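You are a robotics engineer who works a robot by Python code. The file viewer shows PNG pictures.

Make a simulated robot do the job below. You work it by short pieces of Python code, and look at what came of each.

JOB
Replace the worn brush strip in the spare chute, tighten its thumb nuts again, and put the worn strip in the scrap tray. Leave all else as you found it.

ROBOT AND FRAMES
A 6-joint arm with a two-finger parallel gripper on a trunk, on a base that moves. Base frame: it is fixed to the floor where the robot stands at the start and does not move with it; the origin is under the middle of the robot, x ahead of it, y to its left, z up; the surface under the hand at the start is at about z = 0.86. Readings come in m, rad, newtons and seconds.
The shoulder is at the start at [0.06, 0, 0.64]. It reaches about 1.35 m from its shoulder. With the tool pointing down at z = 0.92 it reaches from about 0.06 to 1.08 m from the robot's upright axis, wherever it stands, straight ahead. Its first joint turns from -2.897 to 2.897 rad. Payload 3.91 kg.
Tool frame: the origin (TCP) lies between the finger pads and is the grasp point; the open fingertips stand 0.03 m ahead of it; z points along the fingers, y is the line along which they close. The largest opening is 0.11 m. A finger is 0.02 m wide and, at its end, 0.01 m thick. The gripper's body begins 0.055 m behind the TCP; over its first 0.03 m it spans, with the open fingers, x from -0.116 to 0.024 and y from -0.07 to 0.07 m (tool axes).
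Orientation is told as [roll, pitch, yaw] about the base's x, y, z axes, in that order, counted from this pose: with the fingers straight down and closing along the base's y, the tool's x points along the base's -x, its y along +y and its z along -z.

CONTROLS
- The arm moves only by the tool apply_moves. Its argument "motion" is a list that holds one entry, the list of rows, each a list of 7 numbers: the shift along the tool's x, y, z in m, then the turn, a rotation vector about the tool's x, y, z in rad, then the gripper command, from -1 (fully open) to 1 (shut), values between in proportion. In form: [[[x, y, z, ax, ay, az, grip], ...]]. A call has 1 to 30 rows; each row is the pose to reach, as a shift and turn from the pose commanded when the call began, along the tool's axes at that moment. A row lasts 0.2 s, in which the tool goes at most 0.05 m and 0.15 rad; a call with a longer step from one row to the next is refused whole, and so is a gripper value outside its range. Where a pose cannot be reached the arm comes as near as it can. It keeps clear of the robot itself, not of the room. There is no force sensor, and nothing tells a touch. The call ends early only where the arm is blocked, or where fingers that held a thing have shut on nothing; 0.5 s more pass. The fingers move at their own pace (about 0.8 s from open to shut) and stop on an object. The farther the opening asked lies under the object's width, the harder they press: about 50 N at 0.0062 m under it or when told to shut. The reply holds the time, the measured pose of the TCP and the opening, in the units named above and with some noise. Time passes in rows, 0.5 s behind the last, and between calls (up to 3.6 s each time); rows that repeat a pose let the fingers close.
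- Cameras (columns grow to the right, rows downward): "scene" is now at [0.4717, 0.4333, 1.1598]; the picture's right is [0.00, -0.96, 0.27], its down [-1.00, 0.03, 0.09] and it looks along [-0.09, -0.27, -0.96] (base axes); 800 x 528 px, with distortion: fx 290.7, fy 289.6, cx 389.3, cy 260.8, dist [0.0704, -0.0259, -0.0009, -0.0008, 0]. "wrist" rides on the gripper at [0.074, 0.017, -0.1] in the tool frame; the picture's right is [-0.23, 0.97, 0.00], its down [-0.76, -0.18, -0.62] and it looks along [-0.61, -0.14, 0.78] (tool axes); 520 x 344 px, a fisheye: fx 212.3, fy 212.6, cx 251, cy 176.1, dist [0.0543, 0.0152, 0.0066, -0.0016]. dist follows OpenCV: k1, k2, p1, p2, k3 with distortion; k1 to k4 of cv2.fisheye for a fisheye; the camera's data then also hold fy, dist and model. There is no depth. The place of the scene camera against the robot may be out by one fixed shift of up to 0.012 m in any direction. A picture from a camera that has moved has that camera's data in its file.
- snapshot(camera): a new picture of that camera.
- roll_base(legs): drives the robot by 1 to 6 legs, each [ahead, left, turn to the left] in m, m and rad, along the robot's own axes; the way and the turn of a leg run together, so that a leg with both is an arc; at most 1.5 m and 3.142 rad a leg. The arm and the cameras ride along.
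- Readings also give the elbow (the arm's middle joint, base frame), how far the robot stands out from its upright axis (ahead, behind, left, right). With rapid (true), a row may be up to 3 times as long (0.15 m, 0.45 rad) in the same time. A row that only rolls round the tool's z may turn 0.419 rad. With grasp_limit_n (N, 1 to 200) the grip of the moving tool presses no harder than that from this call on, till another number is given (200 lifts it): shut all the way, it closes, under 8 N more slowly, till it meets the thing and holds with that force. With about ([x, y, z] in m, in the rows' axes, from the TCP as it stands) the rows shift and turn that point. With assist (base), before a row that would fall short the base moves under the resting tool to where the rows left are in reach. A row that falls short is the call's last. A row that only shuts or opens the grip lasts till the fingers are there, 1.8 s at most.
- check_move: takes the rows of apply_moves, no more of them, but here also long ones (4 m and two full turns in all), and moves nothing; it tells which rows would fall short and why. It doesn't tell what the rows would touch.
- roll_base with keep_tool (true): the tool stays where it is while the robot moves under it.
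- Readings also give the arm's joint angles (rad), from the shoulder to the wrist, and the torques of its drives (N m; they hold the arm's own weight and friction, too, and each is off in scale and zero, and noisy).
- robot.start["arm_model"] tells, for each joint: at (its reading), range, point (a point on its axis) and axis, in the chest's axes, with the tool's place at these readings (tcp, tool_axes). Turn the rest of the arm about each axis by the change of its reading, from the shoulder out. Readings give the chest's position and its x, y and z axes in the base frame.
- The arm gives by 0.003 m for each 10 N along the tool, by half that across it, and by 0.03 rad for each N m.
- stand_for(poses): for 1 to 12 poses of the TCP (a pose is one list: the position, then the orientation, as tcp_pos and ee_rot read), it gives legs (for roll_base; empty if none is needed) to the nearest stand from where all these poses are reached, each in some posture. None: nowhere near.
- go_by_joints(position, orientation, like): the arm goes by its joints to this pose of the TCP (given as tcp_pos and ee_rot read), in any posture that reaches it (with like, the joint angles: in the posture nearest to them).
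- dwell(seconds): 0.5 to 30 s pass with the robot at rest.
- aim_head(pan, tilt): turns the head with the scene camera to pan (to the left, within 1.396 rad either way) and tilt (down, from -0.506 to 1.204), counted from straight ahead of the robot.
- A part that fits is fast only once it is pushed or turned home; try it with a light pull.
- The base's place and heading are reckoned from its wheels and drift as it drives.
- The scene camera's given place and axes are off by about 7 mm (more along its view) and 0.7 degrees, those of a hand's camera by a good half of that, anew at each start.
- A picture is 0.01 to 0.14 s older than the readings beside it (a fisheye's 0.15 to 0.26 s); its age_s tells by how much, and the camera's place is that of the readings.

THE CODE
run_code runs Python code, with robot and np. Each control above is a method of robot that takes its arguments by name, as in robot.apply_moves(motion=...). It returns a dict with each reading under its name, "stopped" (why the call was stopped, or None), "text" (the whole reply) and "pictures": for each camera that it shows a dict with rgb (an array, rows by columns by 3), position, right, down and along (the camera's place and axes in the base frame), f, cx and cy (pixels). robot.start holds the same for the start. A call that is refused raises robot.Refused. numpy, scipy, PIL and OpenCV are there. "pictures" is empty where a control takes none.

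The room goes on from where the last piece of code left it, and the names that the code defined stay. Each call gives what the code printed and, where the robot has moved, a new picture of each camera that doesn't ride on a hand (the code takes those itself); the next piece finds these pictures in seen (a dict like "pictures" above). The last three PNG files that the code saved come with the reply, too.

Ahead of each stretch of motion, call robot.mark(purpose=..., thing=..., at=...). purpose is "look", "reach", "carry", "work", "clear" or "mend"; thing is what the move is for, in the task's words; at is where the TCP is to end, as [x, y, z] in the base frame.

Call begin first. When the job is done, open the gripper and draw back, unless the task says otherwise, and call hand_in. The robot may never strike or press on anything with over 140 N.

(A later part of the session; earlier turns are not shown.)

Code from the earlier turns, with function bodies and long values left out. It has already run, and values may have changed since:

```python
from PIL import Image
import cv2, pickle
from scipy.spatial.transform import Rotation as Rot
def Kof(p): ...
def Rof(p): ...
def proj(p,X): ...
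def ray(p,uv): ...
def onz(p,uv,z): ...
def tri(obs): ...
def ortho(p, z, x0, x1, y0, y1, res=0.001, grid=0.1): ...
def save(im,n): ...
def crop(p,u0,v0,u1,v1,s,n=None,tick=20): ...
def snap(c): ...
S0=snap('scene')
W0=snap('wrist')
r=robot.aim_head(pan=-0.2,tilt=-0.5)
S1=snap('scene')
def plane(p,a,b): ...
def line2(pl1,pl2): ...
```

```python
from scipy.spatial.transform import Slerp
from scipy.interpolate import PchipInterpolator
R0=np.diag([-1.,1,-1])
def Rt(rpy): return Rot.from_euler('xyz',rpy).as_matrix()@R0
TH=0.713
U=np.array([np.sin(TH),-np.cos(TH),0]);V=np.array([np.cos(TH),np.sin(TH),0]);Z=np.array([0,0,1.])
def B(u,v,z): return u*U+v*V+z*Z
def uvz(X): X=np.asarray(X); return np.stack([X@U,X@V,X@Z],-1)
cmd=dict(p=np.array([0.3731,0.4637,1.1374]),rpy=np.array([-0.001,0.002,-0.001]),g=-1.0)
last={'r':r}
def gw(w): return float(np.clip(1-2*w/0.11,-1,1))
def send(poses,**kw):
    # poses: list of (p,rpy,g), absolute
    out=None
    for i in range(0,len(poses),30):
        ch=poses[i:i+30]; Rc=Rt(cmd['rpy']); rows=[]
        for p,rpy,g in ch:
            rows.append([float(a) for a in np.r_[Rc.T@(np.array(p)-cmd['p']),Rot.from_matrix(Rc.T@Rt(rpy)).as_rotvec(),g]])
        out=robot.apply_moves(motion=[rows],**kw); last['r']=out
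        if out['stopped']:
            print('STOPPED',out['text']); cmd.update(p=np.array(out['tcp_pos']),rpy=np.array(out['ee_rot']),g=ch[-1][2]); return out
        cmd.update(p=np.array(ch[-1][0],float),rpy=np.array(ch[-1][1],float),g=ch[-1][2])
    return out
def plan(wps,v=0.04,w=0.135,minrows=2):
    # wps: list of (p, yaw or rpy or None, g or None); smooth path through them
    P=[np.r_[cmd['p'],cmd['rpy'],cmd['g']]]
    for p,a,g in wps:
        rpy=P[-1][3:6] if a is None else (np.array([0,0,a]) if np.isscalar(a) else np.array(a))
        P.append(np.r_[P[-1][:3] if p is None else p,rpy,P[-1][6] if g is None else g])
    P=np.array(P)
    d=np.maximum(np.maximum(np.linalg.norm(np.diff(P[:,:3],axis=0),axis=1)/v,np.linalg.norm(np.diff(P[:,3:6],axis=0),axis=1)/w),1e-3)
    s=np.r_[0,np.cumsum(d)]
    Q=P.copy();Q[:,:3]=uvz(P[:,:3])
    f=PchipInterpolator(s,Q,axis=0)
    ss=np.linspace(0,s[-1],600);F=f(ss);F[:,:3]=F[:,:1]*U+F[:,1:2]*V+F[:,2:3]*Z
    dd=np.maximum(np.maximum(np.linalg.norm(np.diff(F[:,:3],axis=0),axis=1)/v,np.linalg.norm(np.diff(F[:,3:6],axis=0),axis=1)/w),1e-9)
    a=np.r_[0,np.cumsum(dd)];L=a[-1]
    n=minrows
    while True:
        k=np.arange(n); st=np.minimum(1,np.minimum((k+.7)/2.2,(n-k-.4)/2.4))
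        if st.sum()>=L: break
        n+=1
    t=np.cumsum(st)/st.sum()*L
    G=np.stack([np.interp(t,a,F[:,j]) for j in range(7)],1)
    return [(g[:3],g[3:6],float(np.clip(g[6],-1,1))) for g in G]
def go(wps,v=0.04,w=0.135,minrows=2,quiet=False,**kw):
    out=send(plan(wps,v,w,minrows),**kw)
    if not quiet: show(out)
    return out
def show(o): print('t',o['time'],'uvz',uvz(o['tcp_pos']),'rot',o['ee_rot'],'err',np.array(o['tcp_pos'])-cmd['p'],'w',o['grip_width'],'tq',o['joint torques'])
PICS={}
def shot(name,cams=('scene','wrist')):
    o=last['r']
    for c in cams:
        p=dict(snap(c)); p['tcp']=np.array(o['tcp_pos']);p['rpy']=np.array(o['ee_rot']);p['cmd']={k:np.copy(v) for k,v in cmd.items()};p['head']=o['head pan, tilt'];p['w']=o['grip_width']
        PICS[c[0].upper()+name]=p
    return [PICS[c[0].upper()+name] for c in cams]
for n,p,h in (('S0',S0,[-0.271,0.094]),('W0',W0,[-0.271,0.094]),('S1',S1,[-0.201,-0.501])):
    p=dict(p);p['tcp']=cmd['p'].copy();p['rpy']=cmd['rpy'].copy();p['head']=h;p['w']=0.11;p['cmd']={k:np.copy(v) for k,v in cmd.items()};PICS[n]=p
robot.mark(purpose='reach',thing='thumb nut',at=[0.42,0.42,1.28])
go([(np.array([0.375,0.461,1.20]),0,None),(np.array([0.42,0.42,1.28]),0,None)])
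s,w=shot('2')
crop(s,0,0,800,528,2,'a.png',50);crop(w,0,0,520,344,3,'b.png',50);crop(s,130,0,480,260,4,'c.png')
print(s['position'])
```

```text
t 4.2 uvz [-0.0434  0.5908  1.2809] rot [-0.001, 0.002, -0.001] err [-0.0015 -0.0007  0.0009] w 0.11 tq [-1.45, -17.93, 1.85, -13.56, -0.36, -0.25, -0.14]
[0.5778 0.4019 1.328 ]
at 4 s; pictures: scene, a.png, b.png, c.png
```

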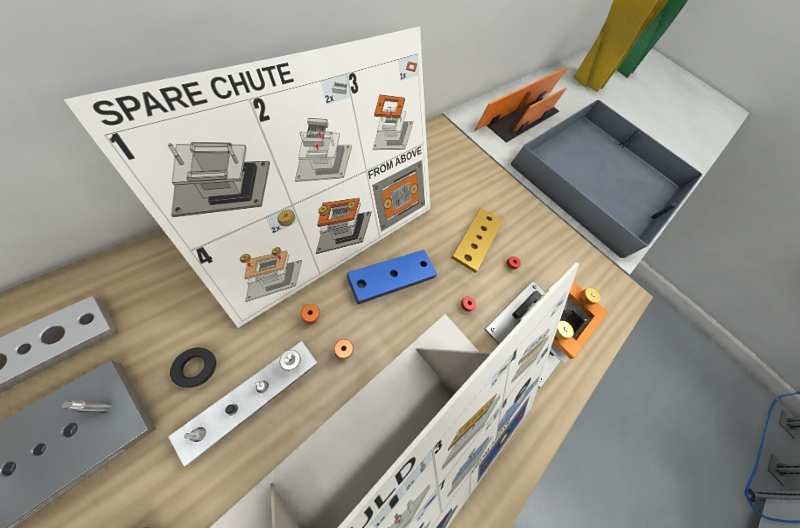

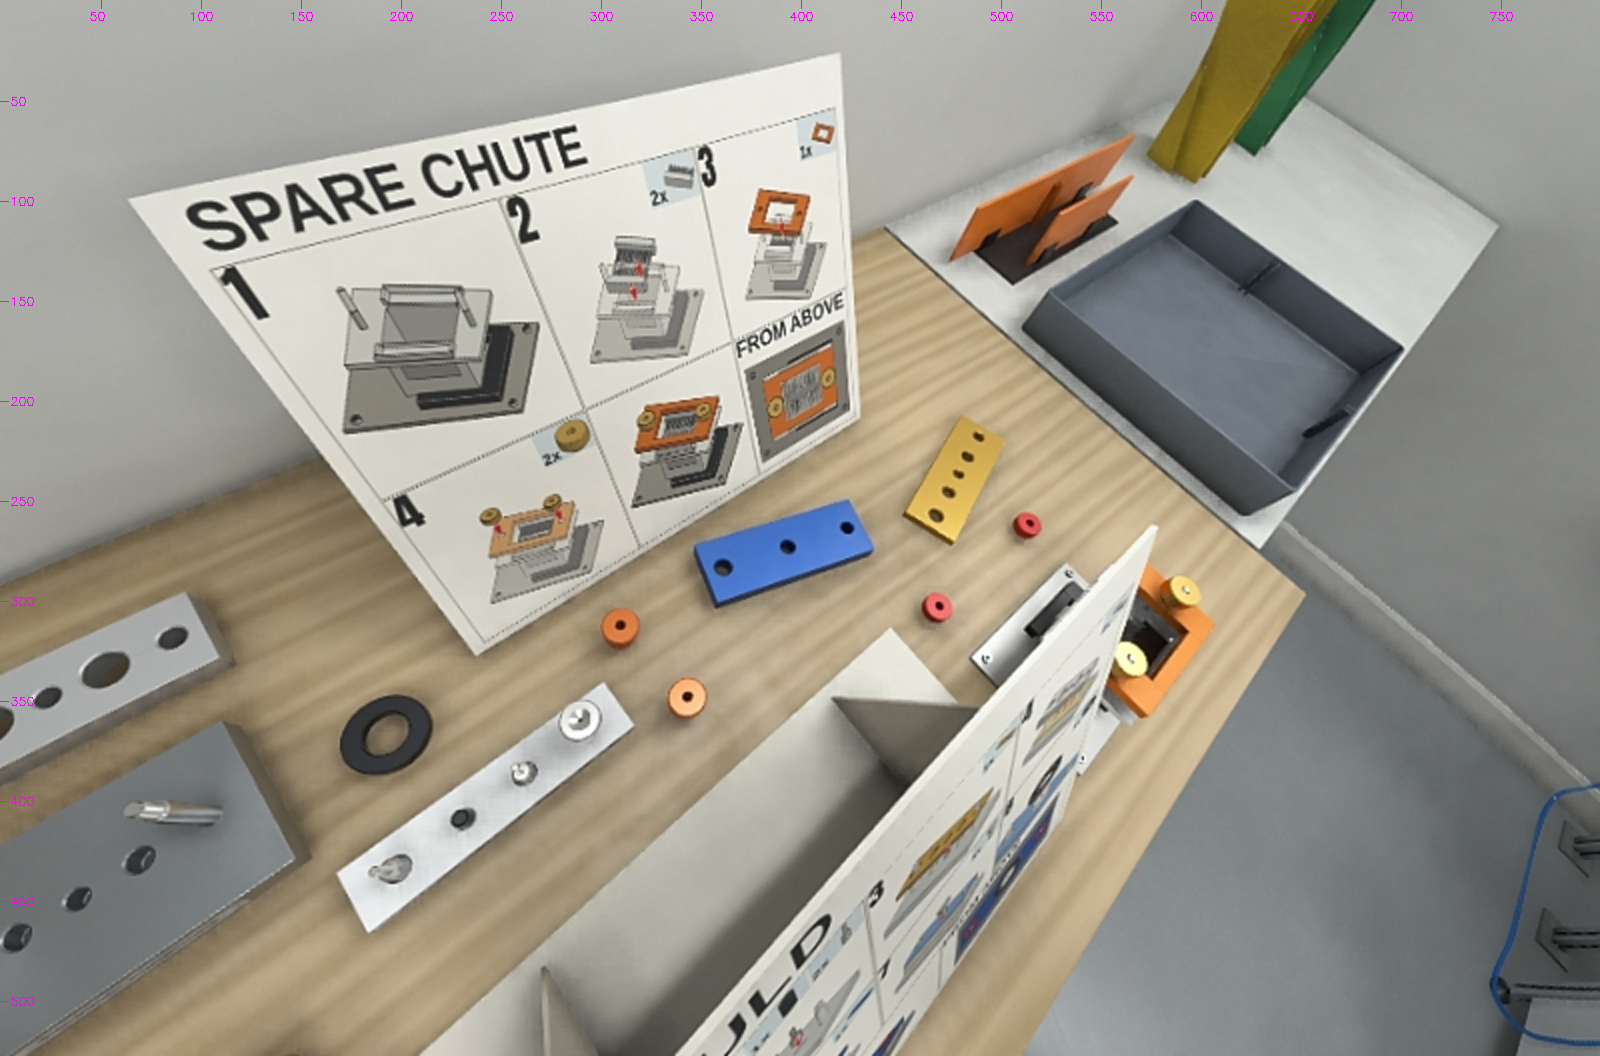

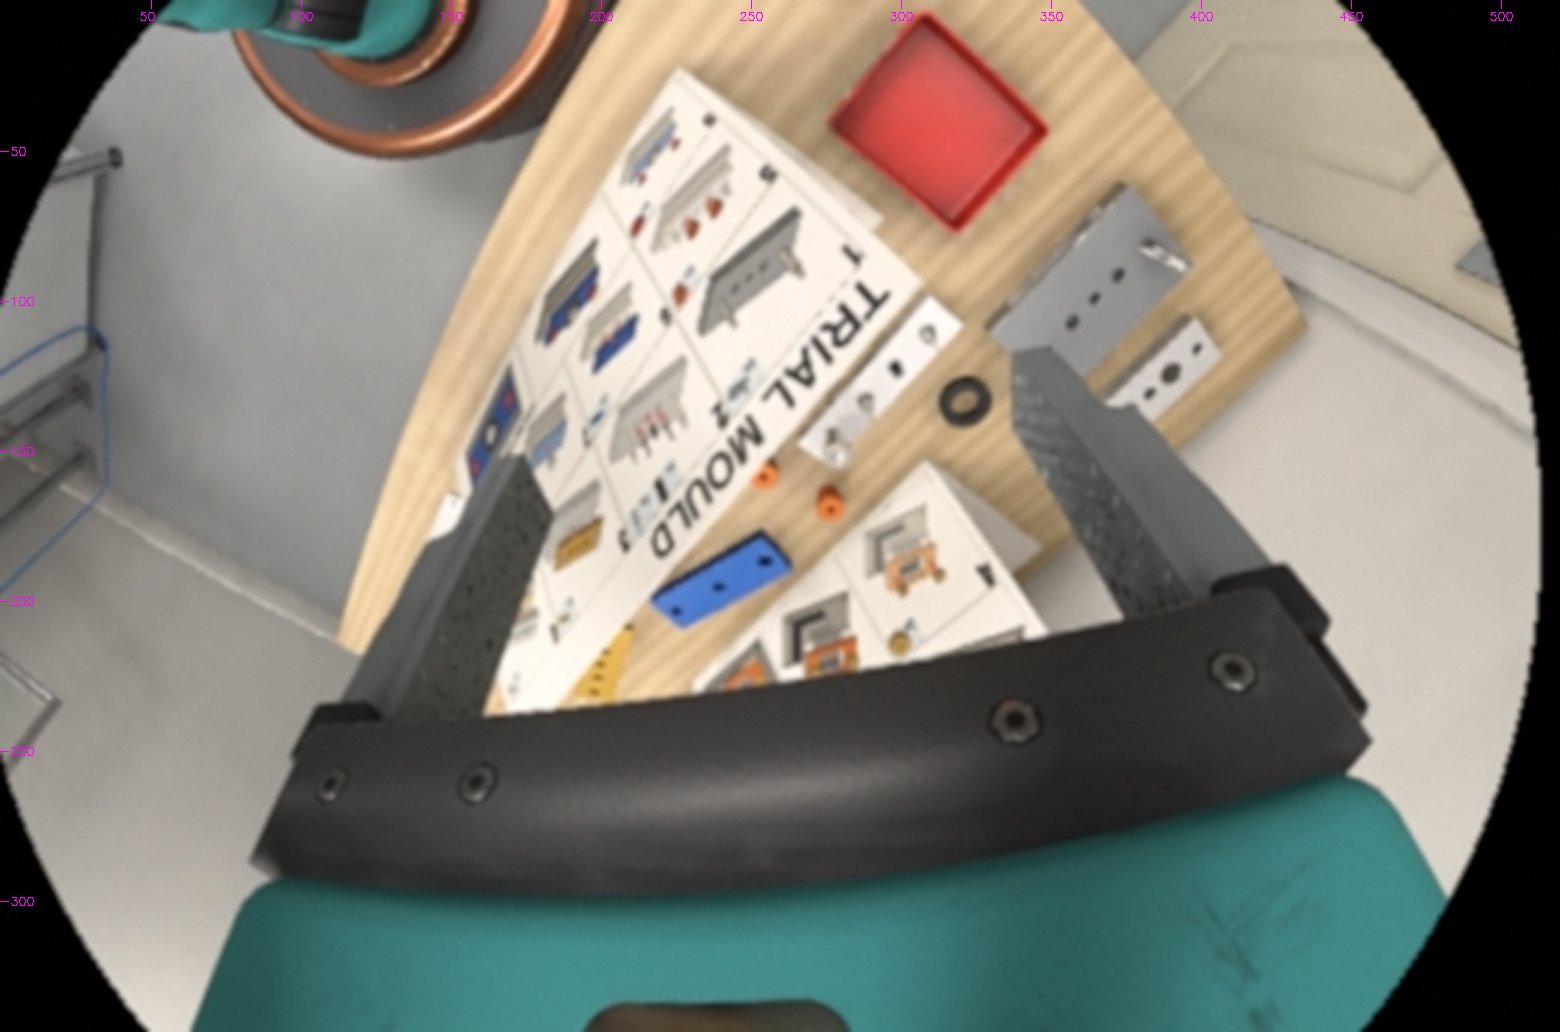

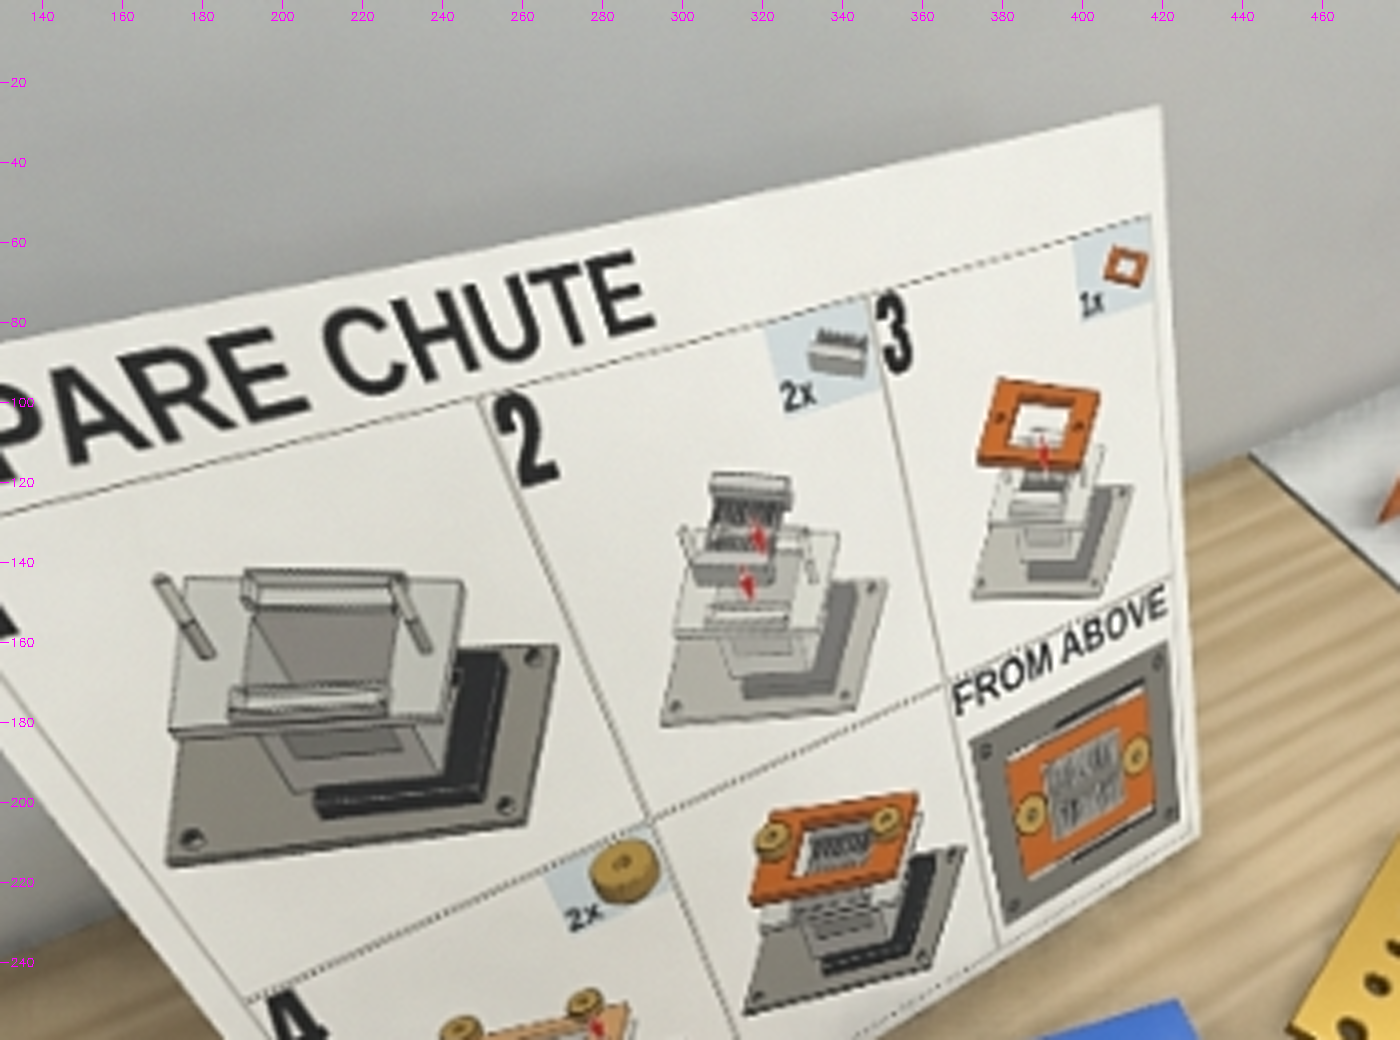

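```python
def T(*obs):
    X,res=tri([(PICS[n],uv) for n,uv in obs]); print('uvz',uvz(X),'res',[list(r) for r in res]); return X
T(('S1',(705.5,221.5)),('S2',(592.5,295)))
T(('S1',(788,101)),('S2',(577,263)))
T(('S1',(605,223)),('S2',(533.5,281.5)))
T(('S1',(508,255)),('S2',(445,314)))
T(('S1',(740,246)),('S2',(652.5,297)))
T(('S1',(262,257)),('S2',(238.5,327.5)))
print(uvz(onz(PICS['S2'],[(565.5,329),(592.5,295)],0.985)))
print(uvz(onz(PICS['S2'],[(485,329),(533.5,281.5),(540,386),(468,305),(513,264)],0.865)))
crop(PICS['S2'],470,250,640,400,7,'a.png')
```

```text
uvz [0.4959 0.5708 0.9607] res [[np.float64(0.0), np.float64(0.0)], [np.float64(-0.1), np.float64(-0.0)]]
uvz [0.3323 0.6535 1.1189] res [[np.float64(-0.1), np.float64(-0.0)], [np.float64(0.0), np.float64(0.1)]]
uvz [0.5335 0.6314 0.8554] res [[np.float64(0.7), np.float64(0.6)], [np.float64(-0.6), np.float64(-0.5)]]
uvz [0.3311 0.6955 0.8573] res [[np.float64(-0.0), np.float64(-0.0)], [np.float64(0.0), np.float64(0.0)]]
uvz [0.7364 0.4433 0.8522] res [[np.float64(0.2), np.float64(0.2)], [np.float64(-0.2), np.float64(-0.1)]]
uvz [0.0551 0.8775 0.8621] res [[np.float64(-0.5), np.float64(-0.1)], [np.float64(0.4), np.float64(0.1)]]
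[[0.3849 0.5785 0.985 ]
 [0.468  0.5792 0.985 ]]
[[0.3663 0.6324 0.865 ]
 [0.5242 0.6313 0.865 ]
 [0.3691 0.5137 0.865 ]
 [0.3746 0.6809 0.865 ]
 [0.5203 0.6816 0.865 ]]
at 4 s; pictures: a.png
```

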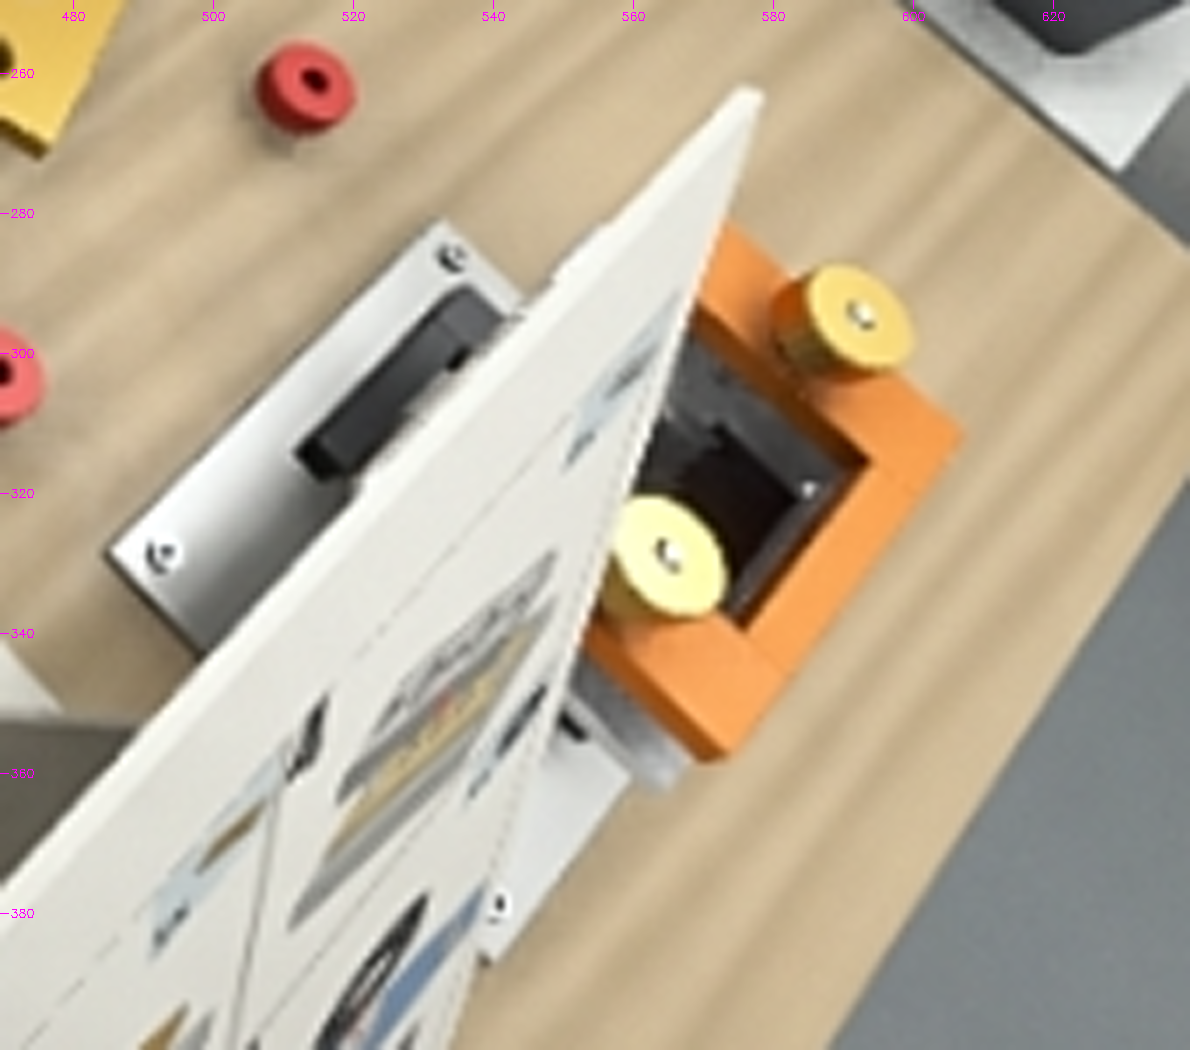

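```python
def T(*obs):
    X,res=tri([(PICS[n],uv) for n,uv in obs]); print('uvz',uvz(X),'res',np.array(res).tolist()); return X
robot.mark(purpose='look',thing='new brush strip and scrap tray',at=[0.42,0.42,1.28])
r=robot.aim_head(pan=0.0,tilt=0.37); last['r']=r
print(r['text'])
s,w=shot('3')
crop(s,0,0,800,528,2,'a.png',50)
print({a:b for a,b in s.items() if a!='rgb'})
```

```text
time: 5.8
tcp_pos: [0.4182, 0.4189, 1.2812]
ee_rot: [-0.001, 0.002, -0.001]
grip_width: 0.11
joint angles: [-0.866, 0.026, 0.0, 1.141, 0.0, 1.974, 0.866]
joint torques: [-0.89, -17.49, 1.34, -13.47, -0.46, -0.35, -0.13]
elbow: [0.1026, 0.0471, 1.2299]
robot x, y, heading: [0.0007, 0.0021, -0.002]
stands out: [0.533, 0.305, 0.488, 0.305]
chest position: [0.0605, 0.0006, 0.6384]
chest axes: [[1.0, 0.0, -0.0022], [0.0, 1.0, -0.0015], [0.0022, 0.0015, 1.0]]
head pan, tilt: [0.002, 0.37]
{'position': array([0.4861, 0.4185, 1.2996]), 'right': array([ 0.   , -1.   ,  0.001]), 'down': array([-0.9319,  0.0004,  0.3628]), 'along': array([-0.3628, -0.0009, -0.9319]), 'f': 290.7, 'cx': 389.3, 'cy': 260.8, 'fy': 289.6, 'dist': array([ 0.0704, -0.0259, -0.0009, -0.0008,  0.    ]), 'model': 'radial', 'age_s': 0.075, 'tcp': array([0.4182, 0.4189, 1.2812]), 'rpy': array([-0.001,  0.002, -0.001]), 'cmd': {'p': array([0.42, 0.42, 1.28]), 'rpy': array([0., 0., 0.]), 'g': array(-1.)}, 'head': [0.002, 0.37], 'w': 0.11}
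at 6 s; pictures: scene, a.png
```

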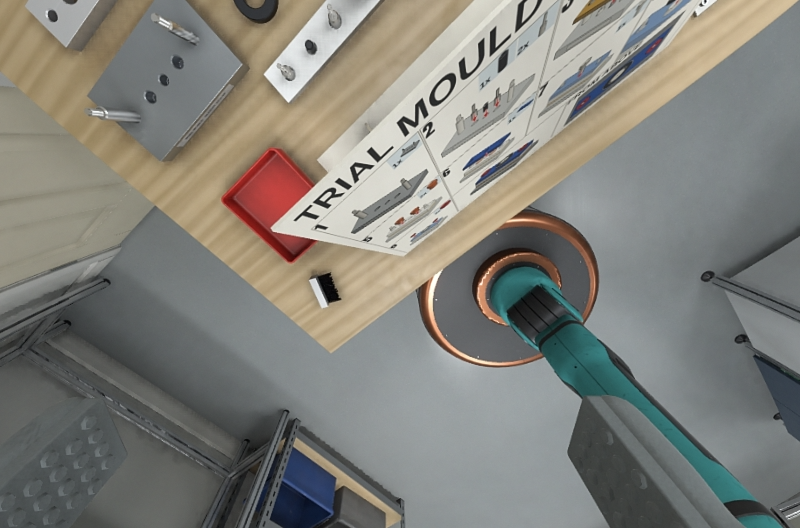

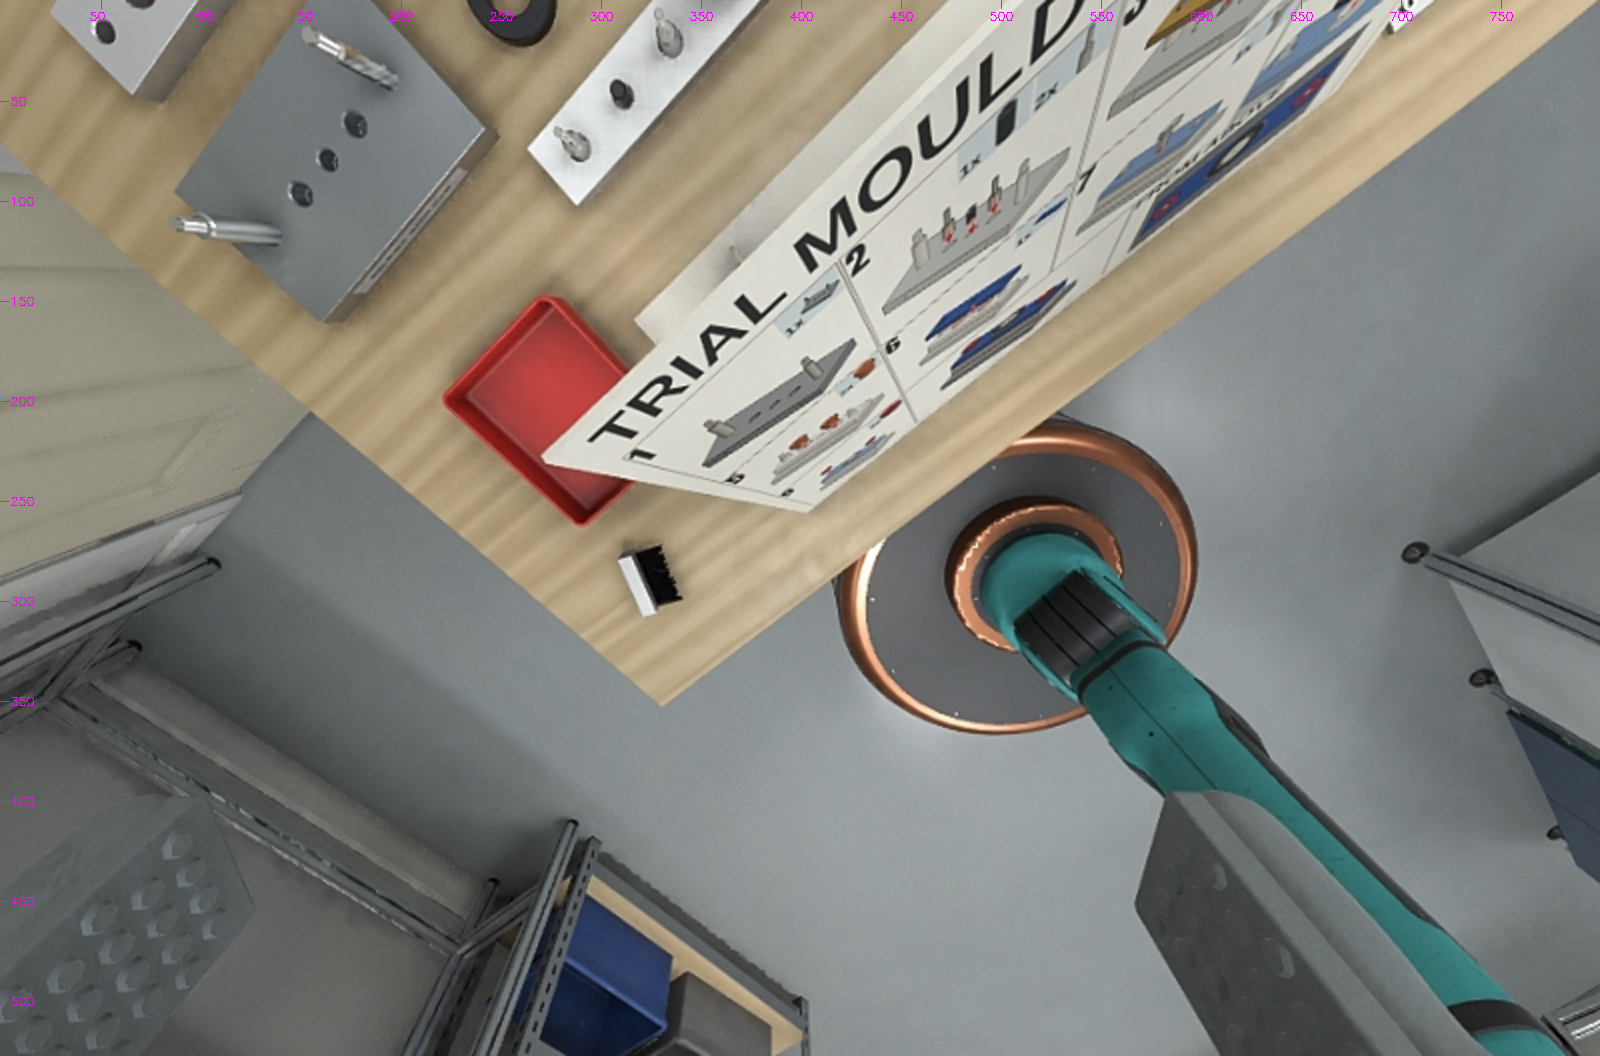

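```python
tgt=B(0.47,0.56,1.19)
robot.mark(purpose='reach',thing='thumb nut',at=tgt.tolist())
r=go([(np.array([0.55,0.27,1.24]),-1.5708,gw(0.05))]); print(r['text'])
s,w=shot('4')
print('ahead ext',r['stands out'][0]-r['tcp_pos'][0],'left ext',r['stands out'][2]-r['tcp_pos'][1])
r=go([(tgt,-2.4,None)]); print(r['text'])
print('ahead ext',r['stands out'][0]-r['tcp_pos'][0])
s5,w5=shot('5')
crop(s,0,0,800,528,2,'a.png',50);crop(s5,0,0,800,528,2,'b.png',50);crop(w5,0,0,520,344,3,'c.png',50)
```

```text
t 9.0 uvz [0.1554 0.5894 1.2419] rot [0.003, 0.0, -1.566] err [-0.0025 -0.002   0.0019] w 0.0512 tq [-0.69, -16.67, 1.55, -13.69, -0.47, -0.28, -0.19]
time: 9.0
tcp_pos: [0.5475, 0.268, 1.2419]
ee_rot: [0.003, 0.0, -1.566]
grip_width: 0.0512
joint angles: [-0.504, 0.002, 0.0, 1.248, -0.002, 1.888, 2.072]
joint torques: [-0.69, -16.67, 1.55, -13.69, -0.47, -0.28, -0.19]
elbow: [0.1023, 0.0238, 1.2358]
joints allow a turn about the tool's z of: [0.524, -4.538]
robot x, y, heading: [0.0007, 0.0021, -0.002]
stands out: [0.612, 0.305, 0.369, 0.305]
chest position: [0.0608, 0.0002, 0.6384]
chest axes: [[1.0, 0.0, -0.0027], [0.0, 1.0, -0.0009], [0.0027, 0.0009, 1.0]]
head pan, tilt: [0.002, 0.37]
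ahead ext 0.0645 left ext 0.10099999999999998
t 12.3 uvz [0.4701 0.5569 1.1927] rot [0.0, 0.004, -2.395] err [-0.0023 -0.0021  0.0027] w 0.0512 tq [-1.41, -25.27, 1.48, -14.06, -0.4, -0.21, -0.1]
time: 12.3
tcp_pos: [0.7287, 0.0087, 1.1927]
ee_rot: [0.0, 0.004, -2.395]
grip_width: 0.0512
joint angles: [-0.014, 0.171, 0.0, 1.141, 0.002, 1.822, 2.41]
joint torques: [-1.41, -25.27, 1.48, -14.06, -0.4, -0.21, -0.1]
elbow: [0.2063, 0.0024, 1.2145]
joints allow a turn about the tool's z of: [0.175, -5.061]
robot x, y, heading: [0.0007, 0.0021, -0.002]
stands out: [0.821, 0.305, 0.305, 0.305]
chest position: [0.0621, 0.0011, 0.6393]
chest axes: [[1.0, 0.0, -0.0037], [0.0, 1.0, -0.0001], [0.0037, 0.0001, 1.0]]
head pan, tilt: [0.002, 0.37]
ahead ext 0.09229999999999994
at 12 s; pictures: scene, a.png, b.png, c.png
```

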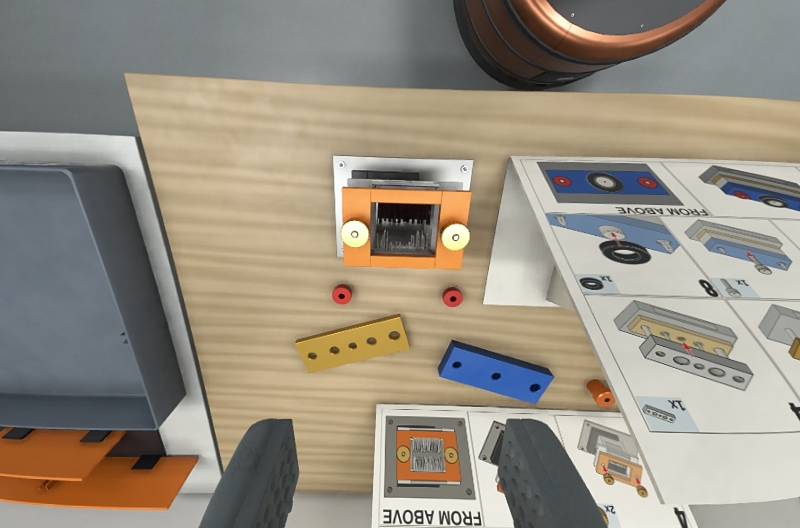

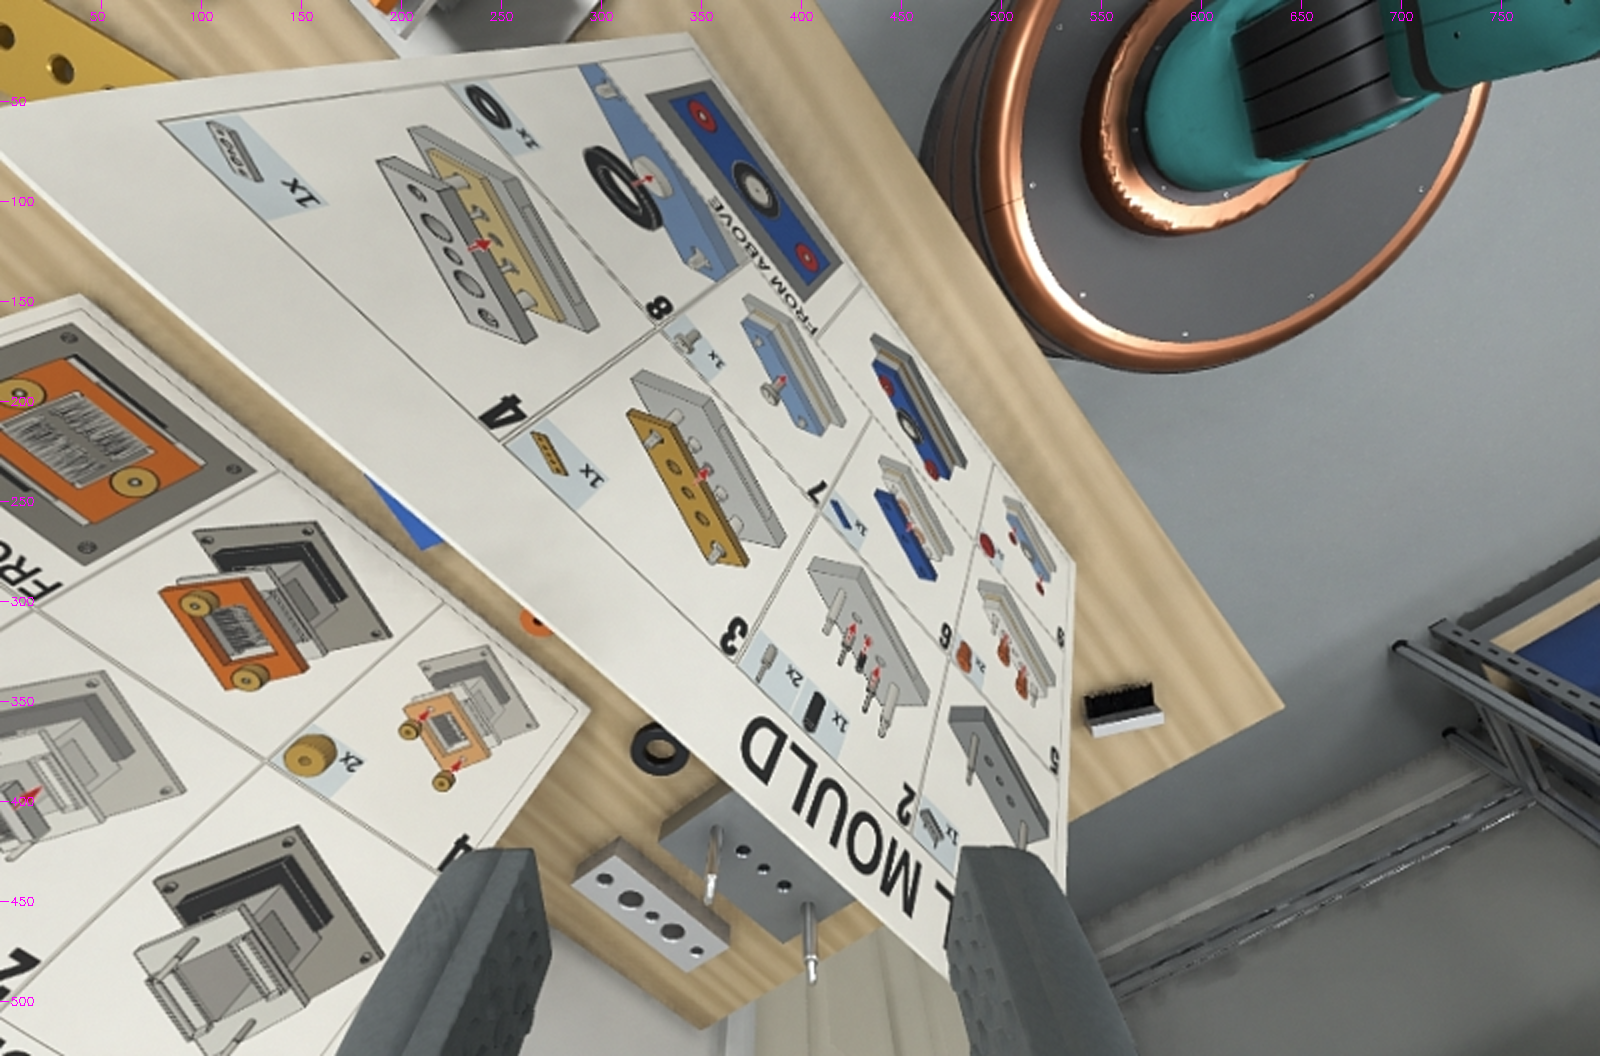

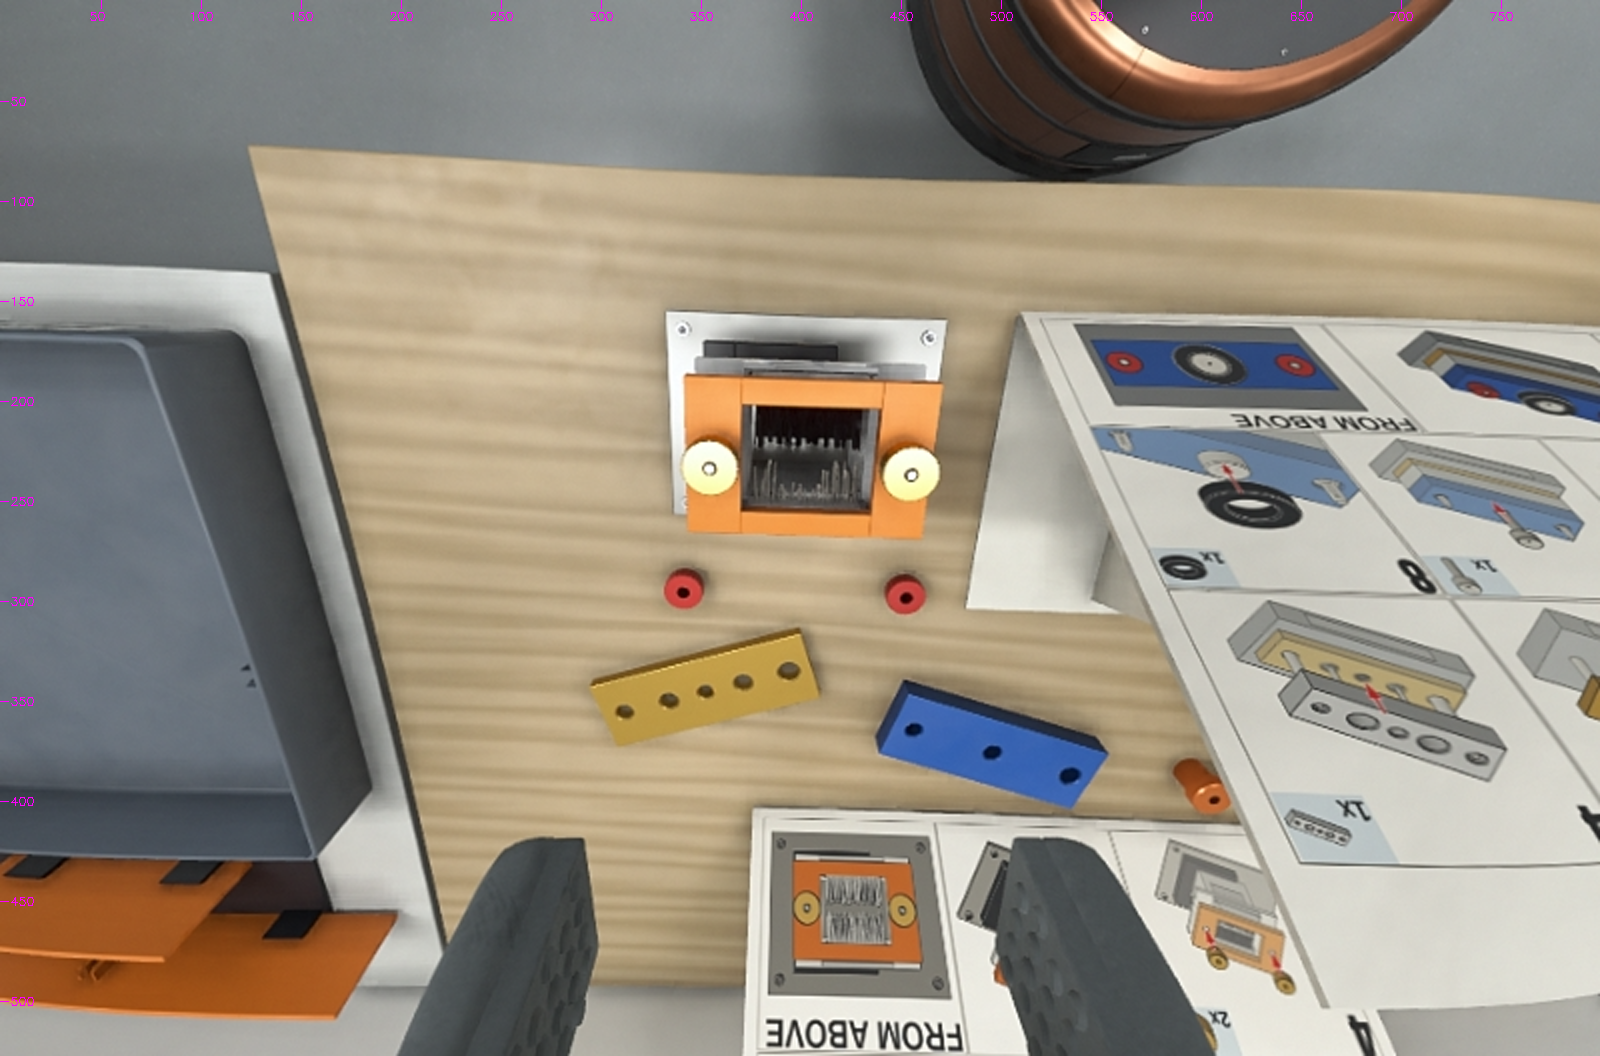

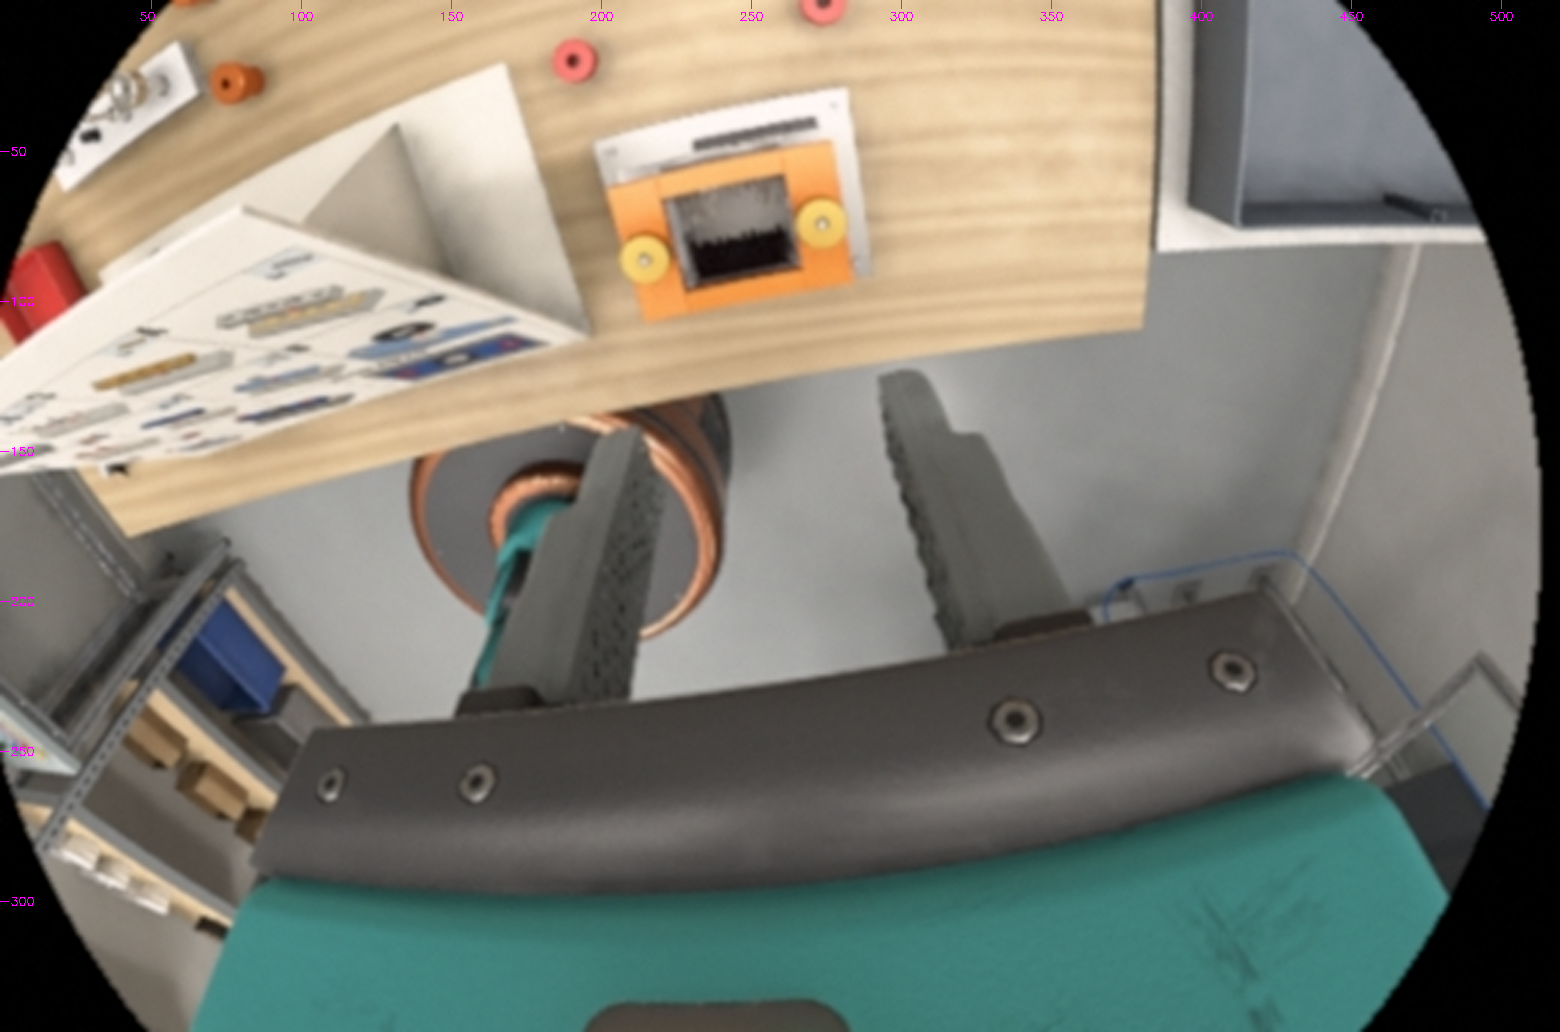

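```python
def tiles(items,n,half=20,s=8,cols=4,marks=None):
    ims=[]
    for k,(name,(u,v)) in enumerate(items):
        p=PICS[name];H,W=p['rgb'].shape[:2]
        u0=int(np.clip(round(u)-half,0,W-2*half));v0=int(np.clip(round(v)-half,0,H-2*half))
        im=crop(p,u0,v0,u0+2*half,v0+2*half,s,None,10)
        c=(int((u-u0+.5)*s),int((v-v0+.5)*s)); cv2.drawMarker(im,c,(255,0,0),cv2.MARKER_CROSS,12,1)
        cv2.putText(im,'%d %s'%(k,name),(5,im.shape[0]-6),0,0.6,(0,255,0),2); ims.append(im)
    while len(ims)%cols: ims.append(ims[0]*0)
    save(np.vstack([np.hstack(ims[i:i+cols]) for i in range(0,len(ims),cols)]),n)
FING=[('S5',(292.3,419.2),-1,1),('S5',(298.7,471),1,1),('S5',(506.5,419.2),-1,-1),('S5',(497.3,471),1,-1),
('S4',(267.3,424.3),-1,1),('S4',(275.5,476),1,1),('S4',(480,422.7),-1,-1),('S4',(473,475),1,-1),
('S3',(101,397),-1,1),('S3',(127.5,454),1,1),('S3',(583,395.7),-1,-1),('S3',(567,451),1,-1),
('W5',(292.5,125.3),1,1),('W5',(213,142.3),1,-1),('W2',(336.3,117),1,1),('W2',(175,151),1,-1)]
tiles([f[:2] for f in FING],'a.png')
crop(PICS['S5'],320,145,490,285,8,'b.png',10)
crop(PICS['W5'],180,10,305,120,9,'c.png',10)
```

```text
at 12 s; pictures: a.png, b.png, c.png
```

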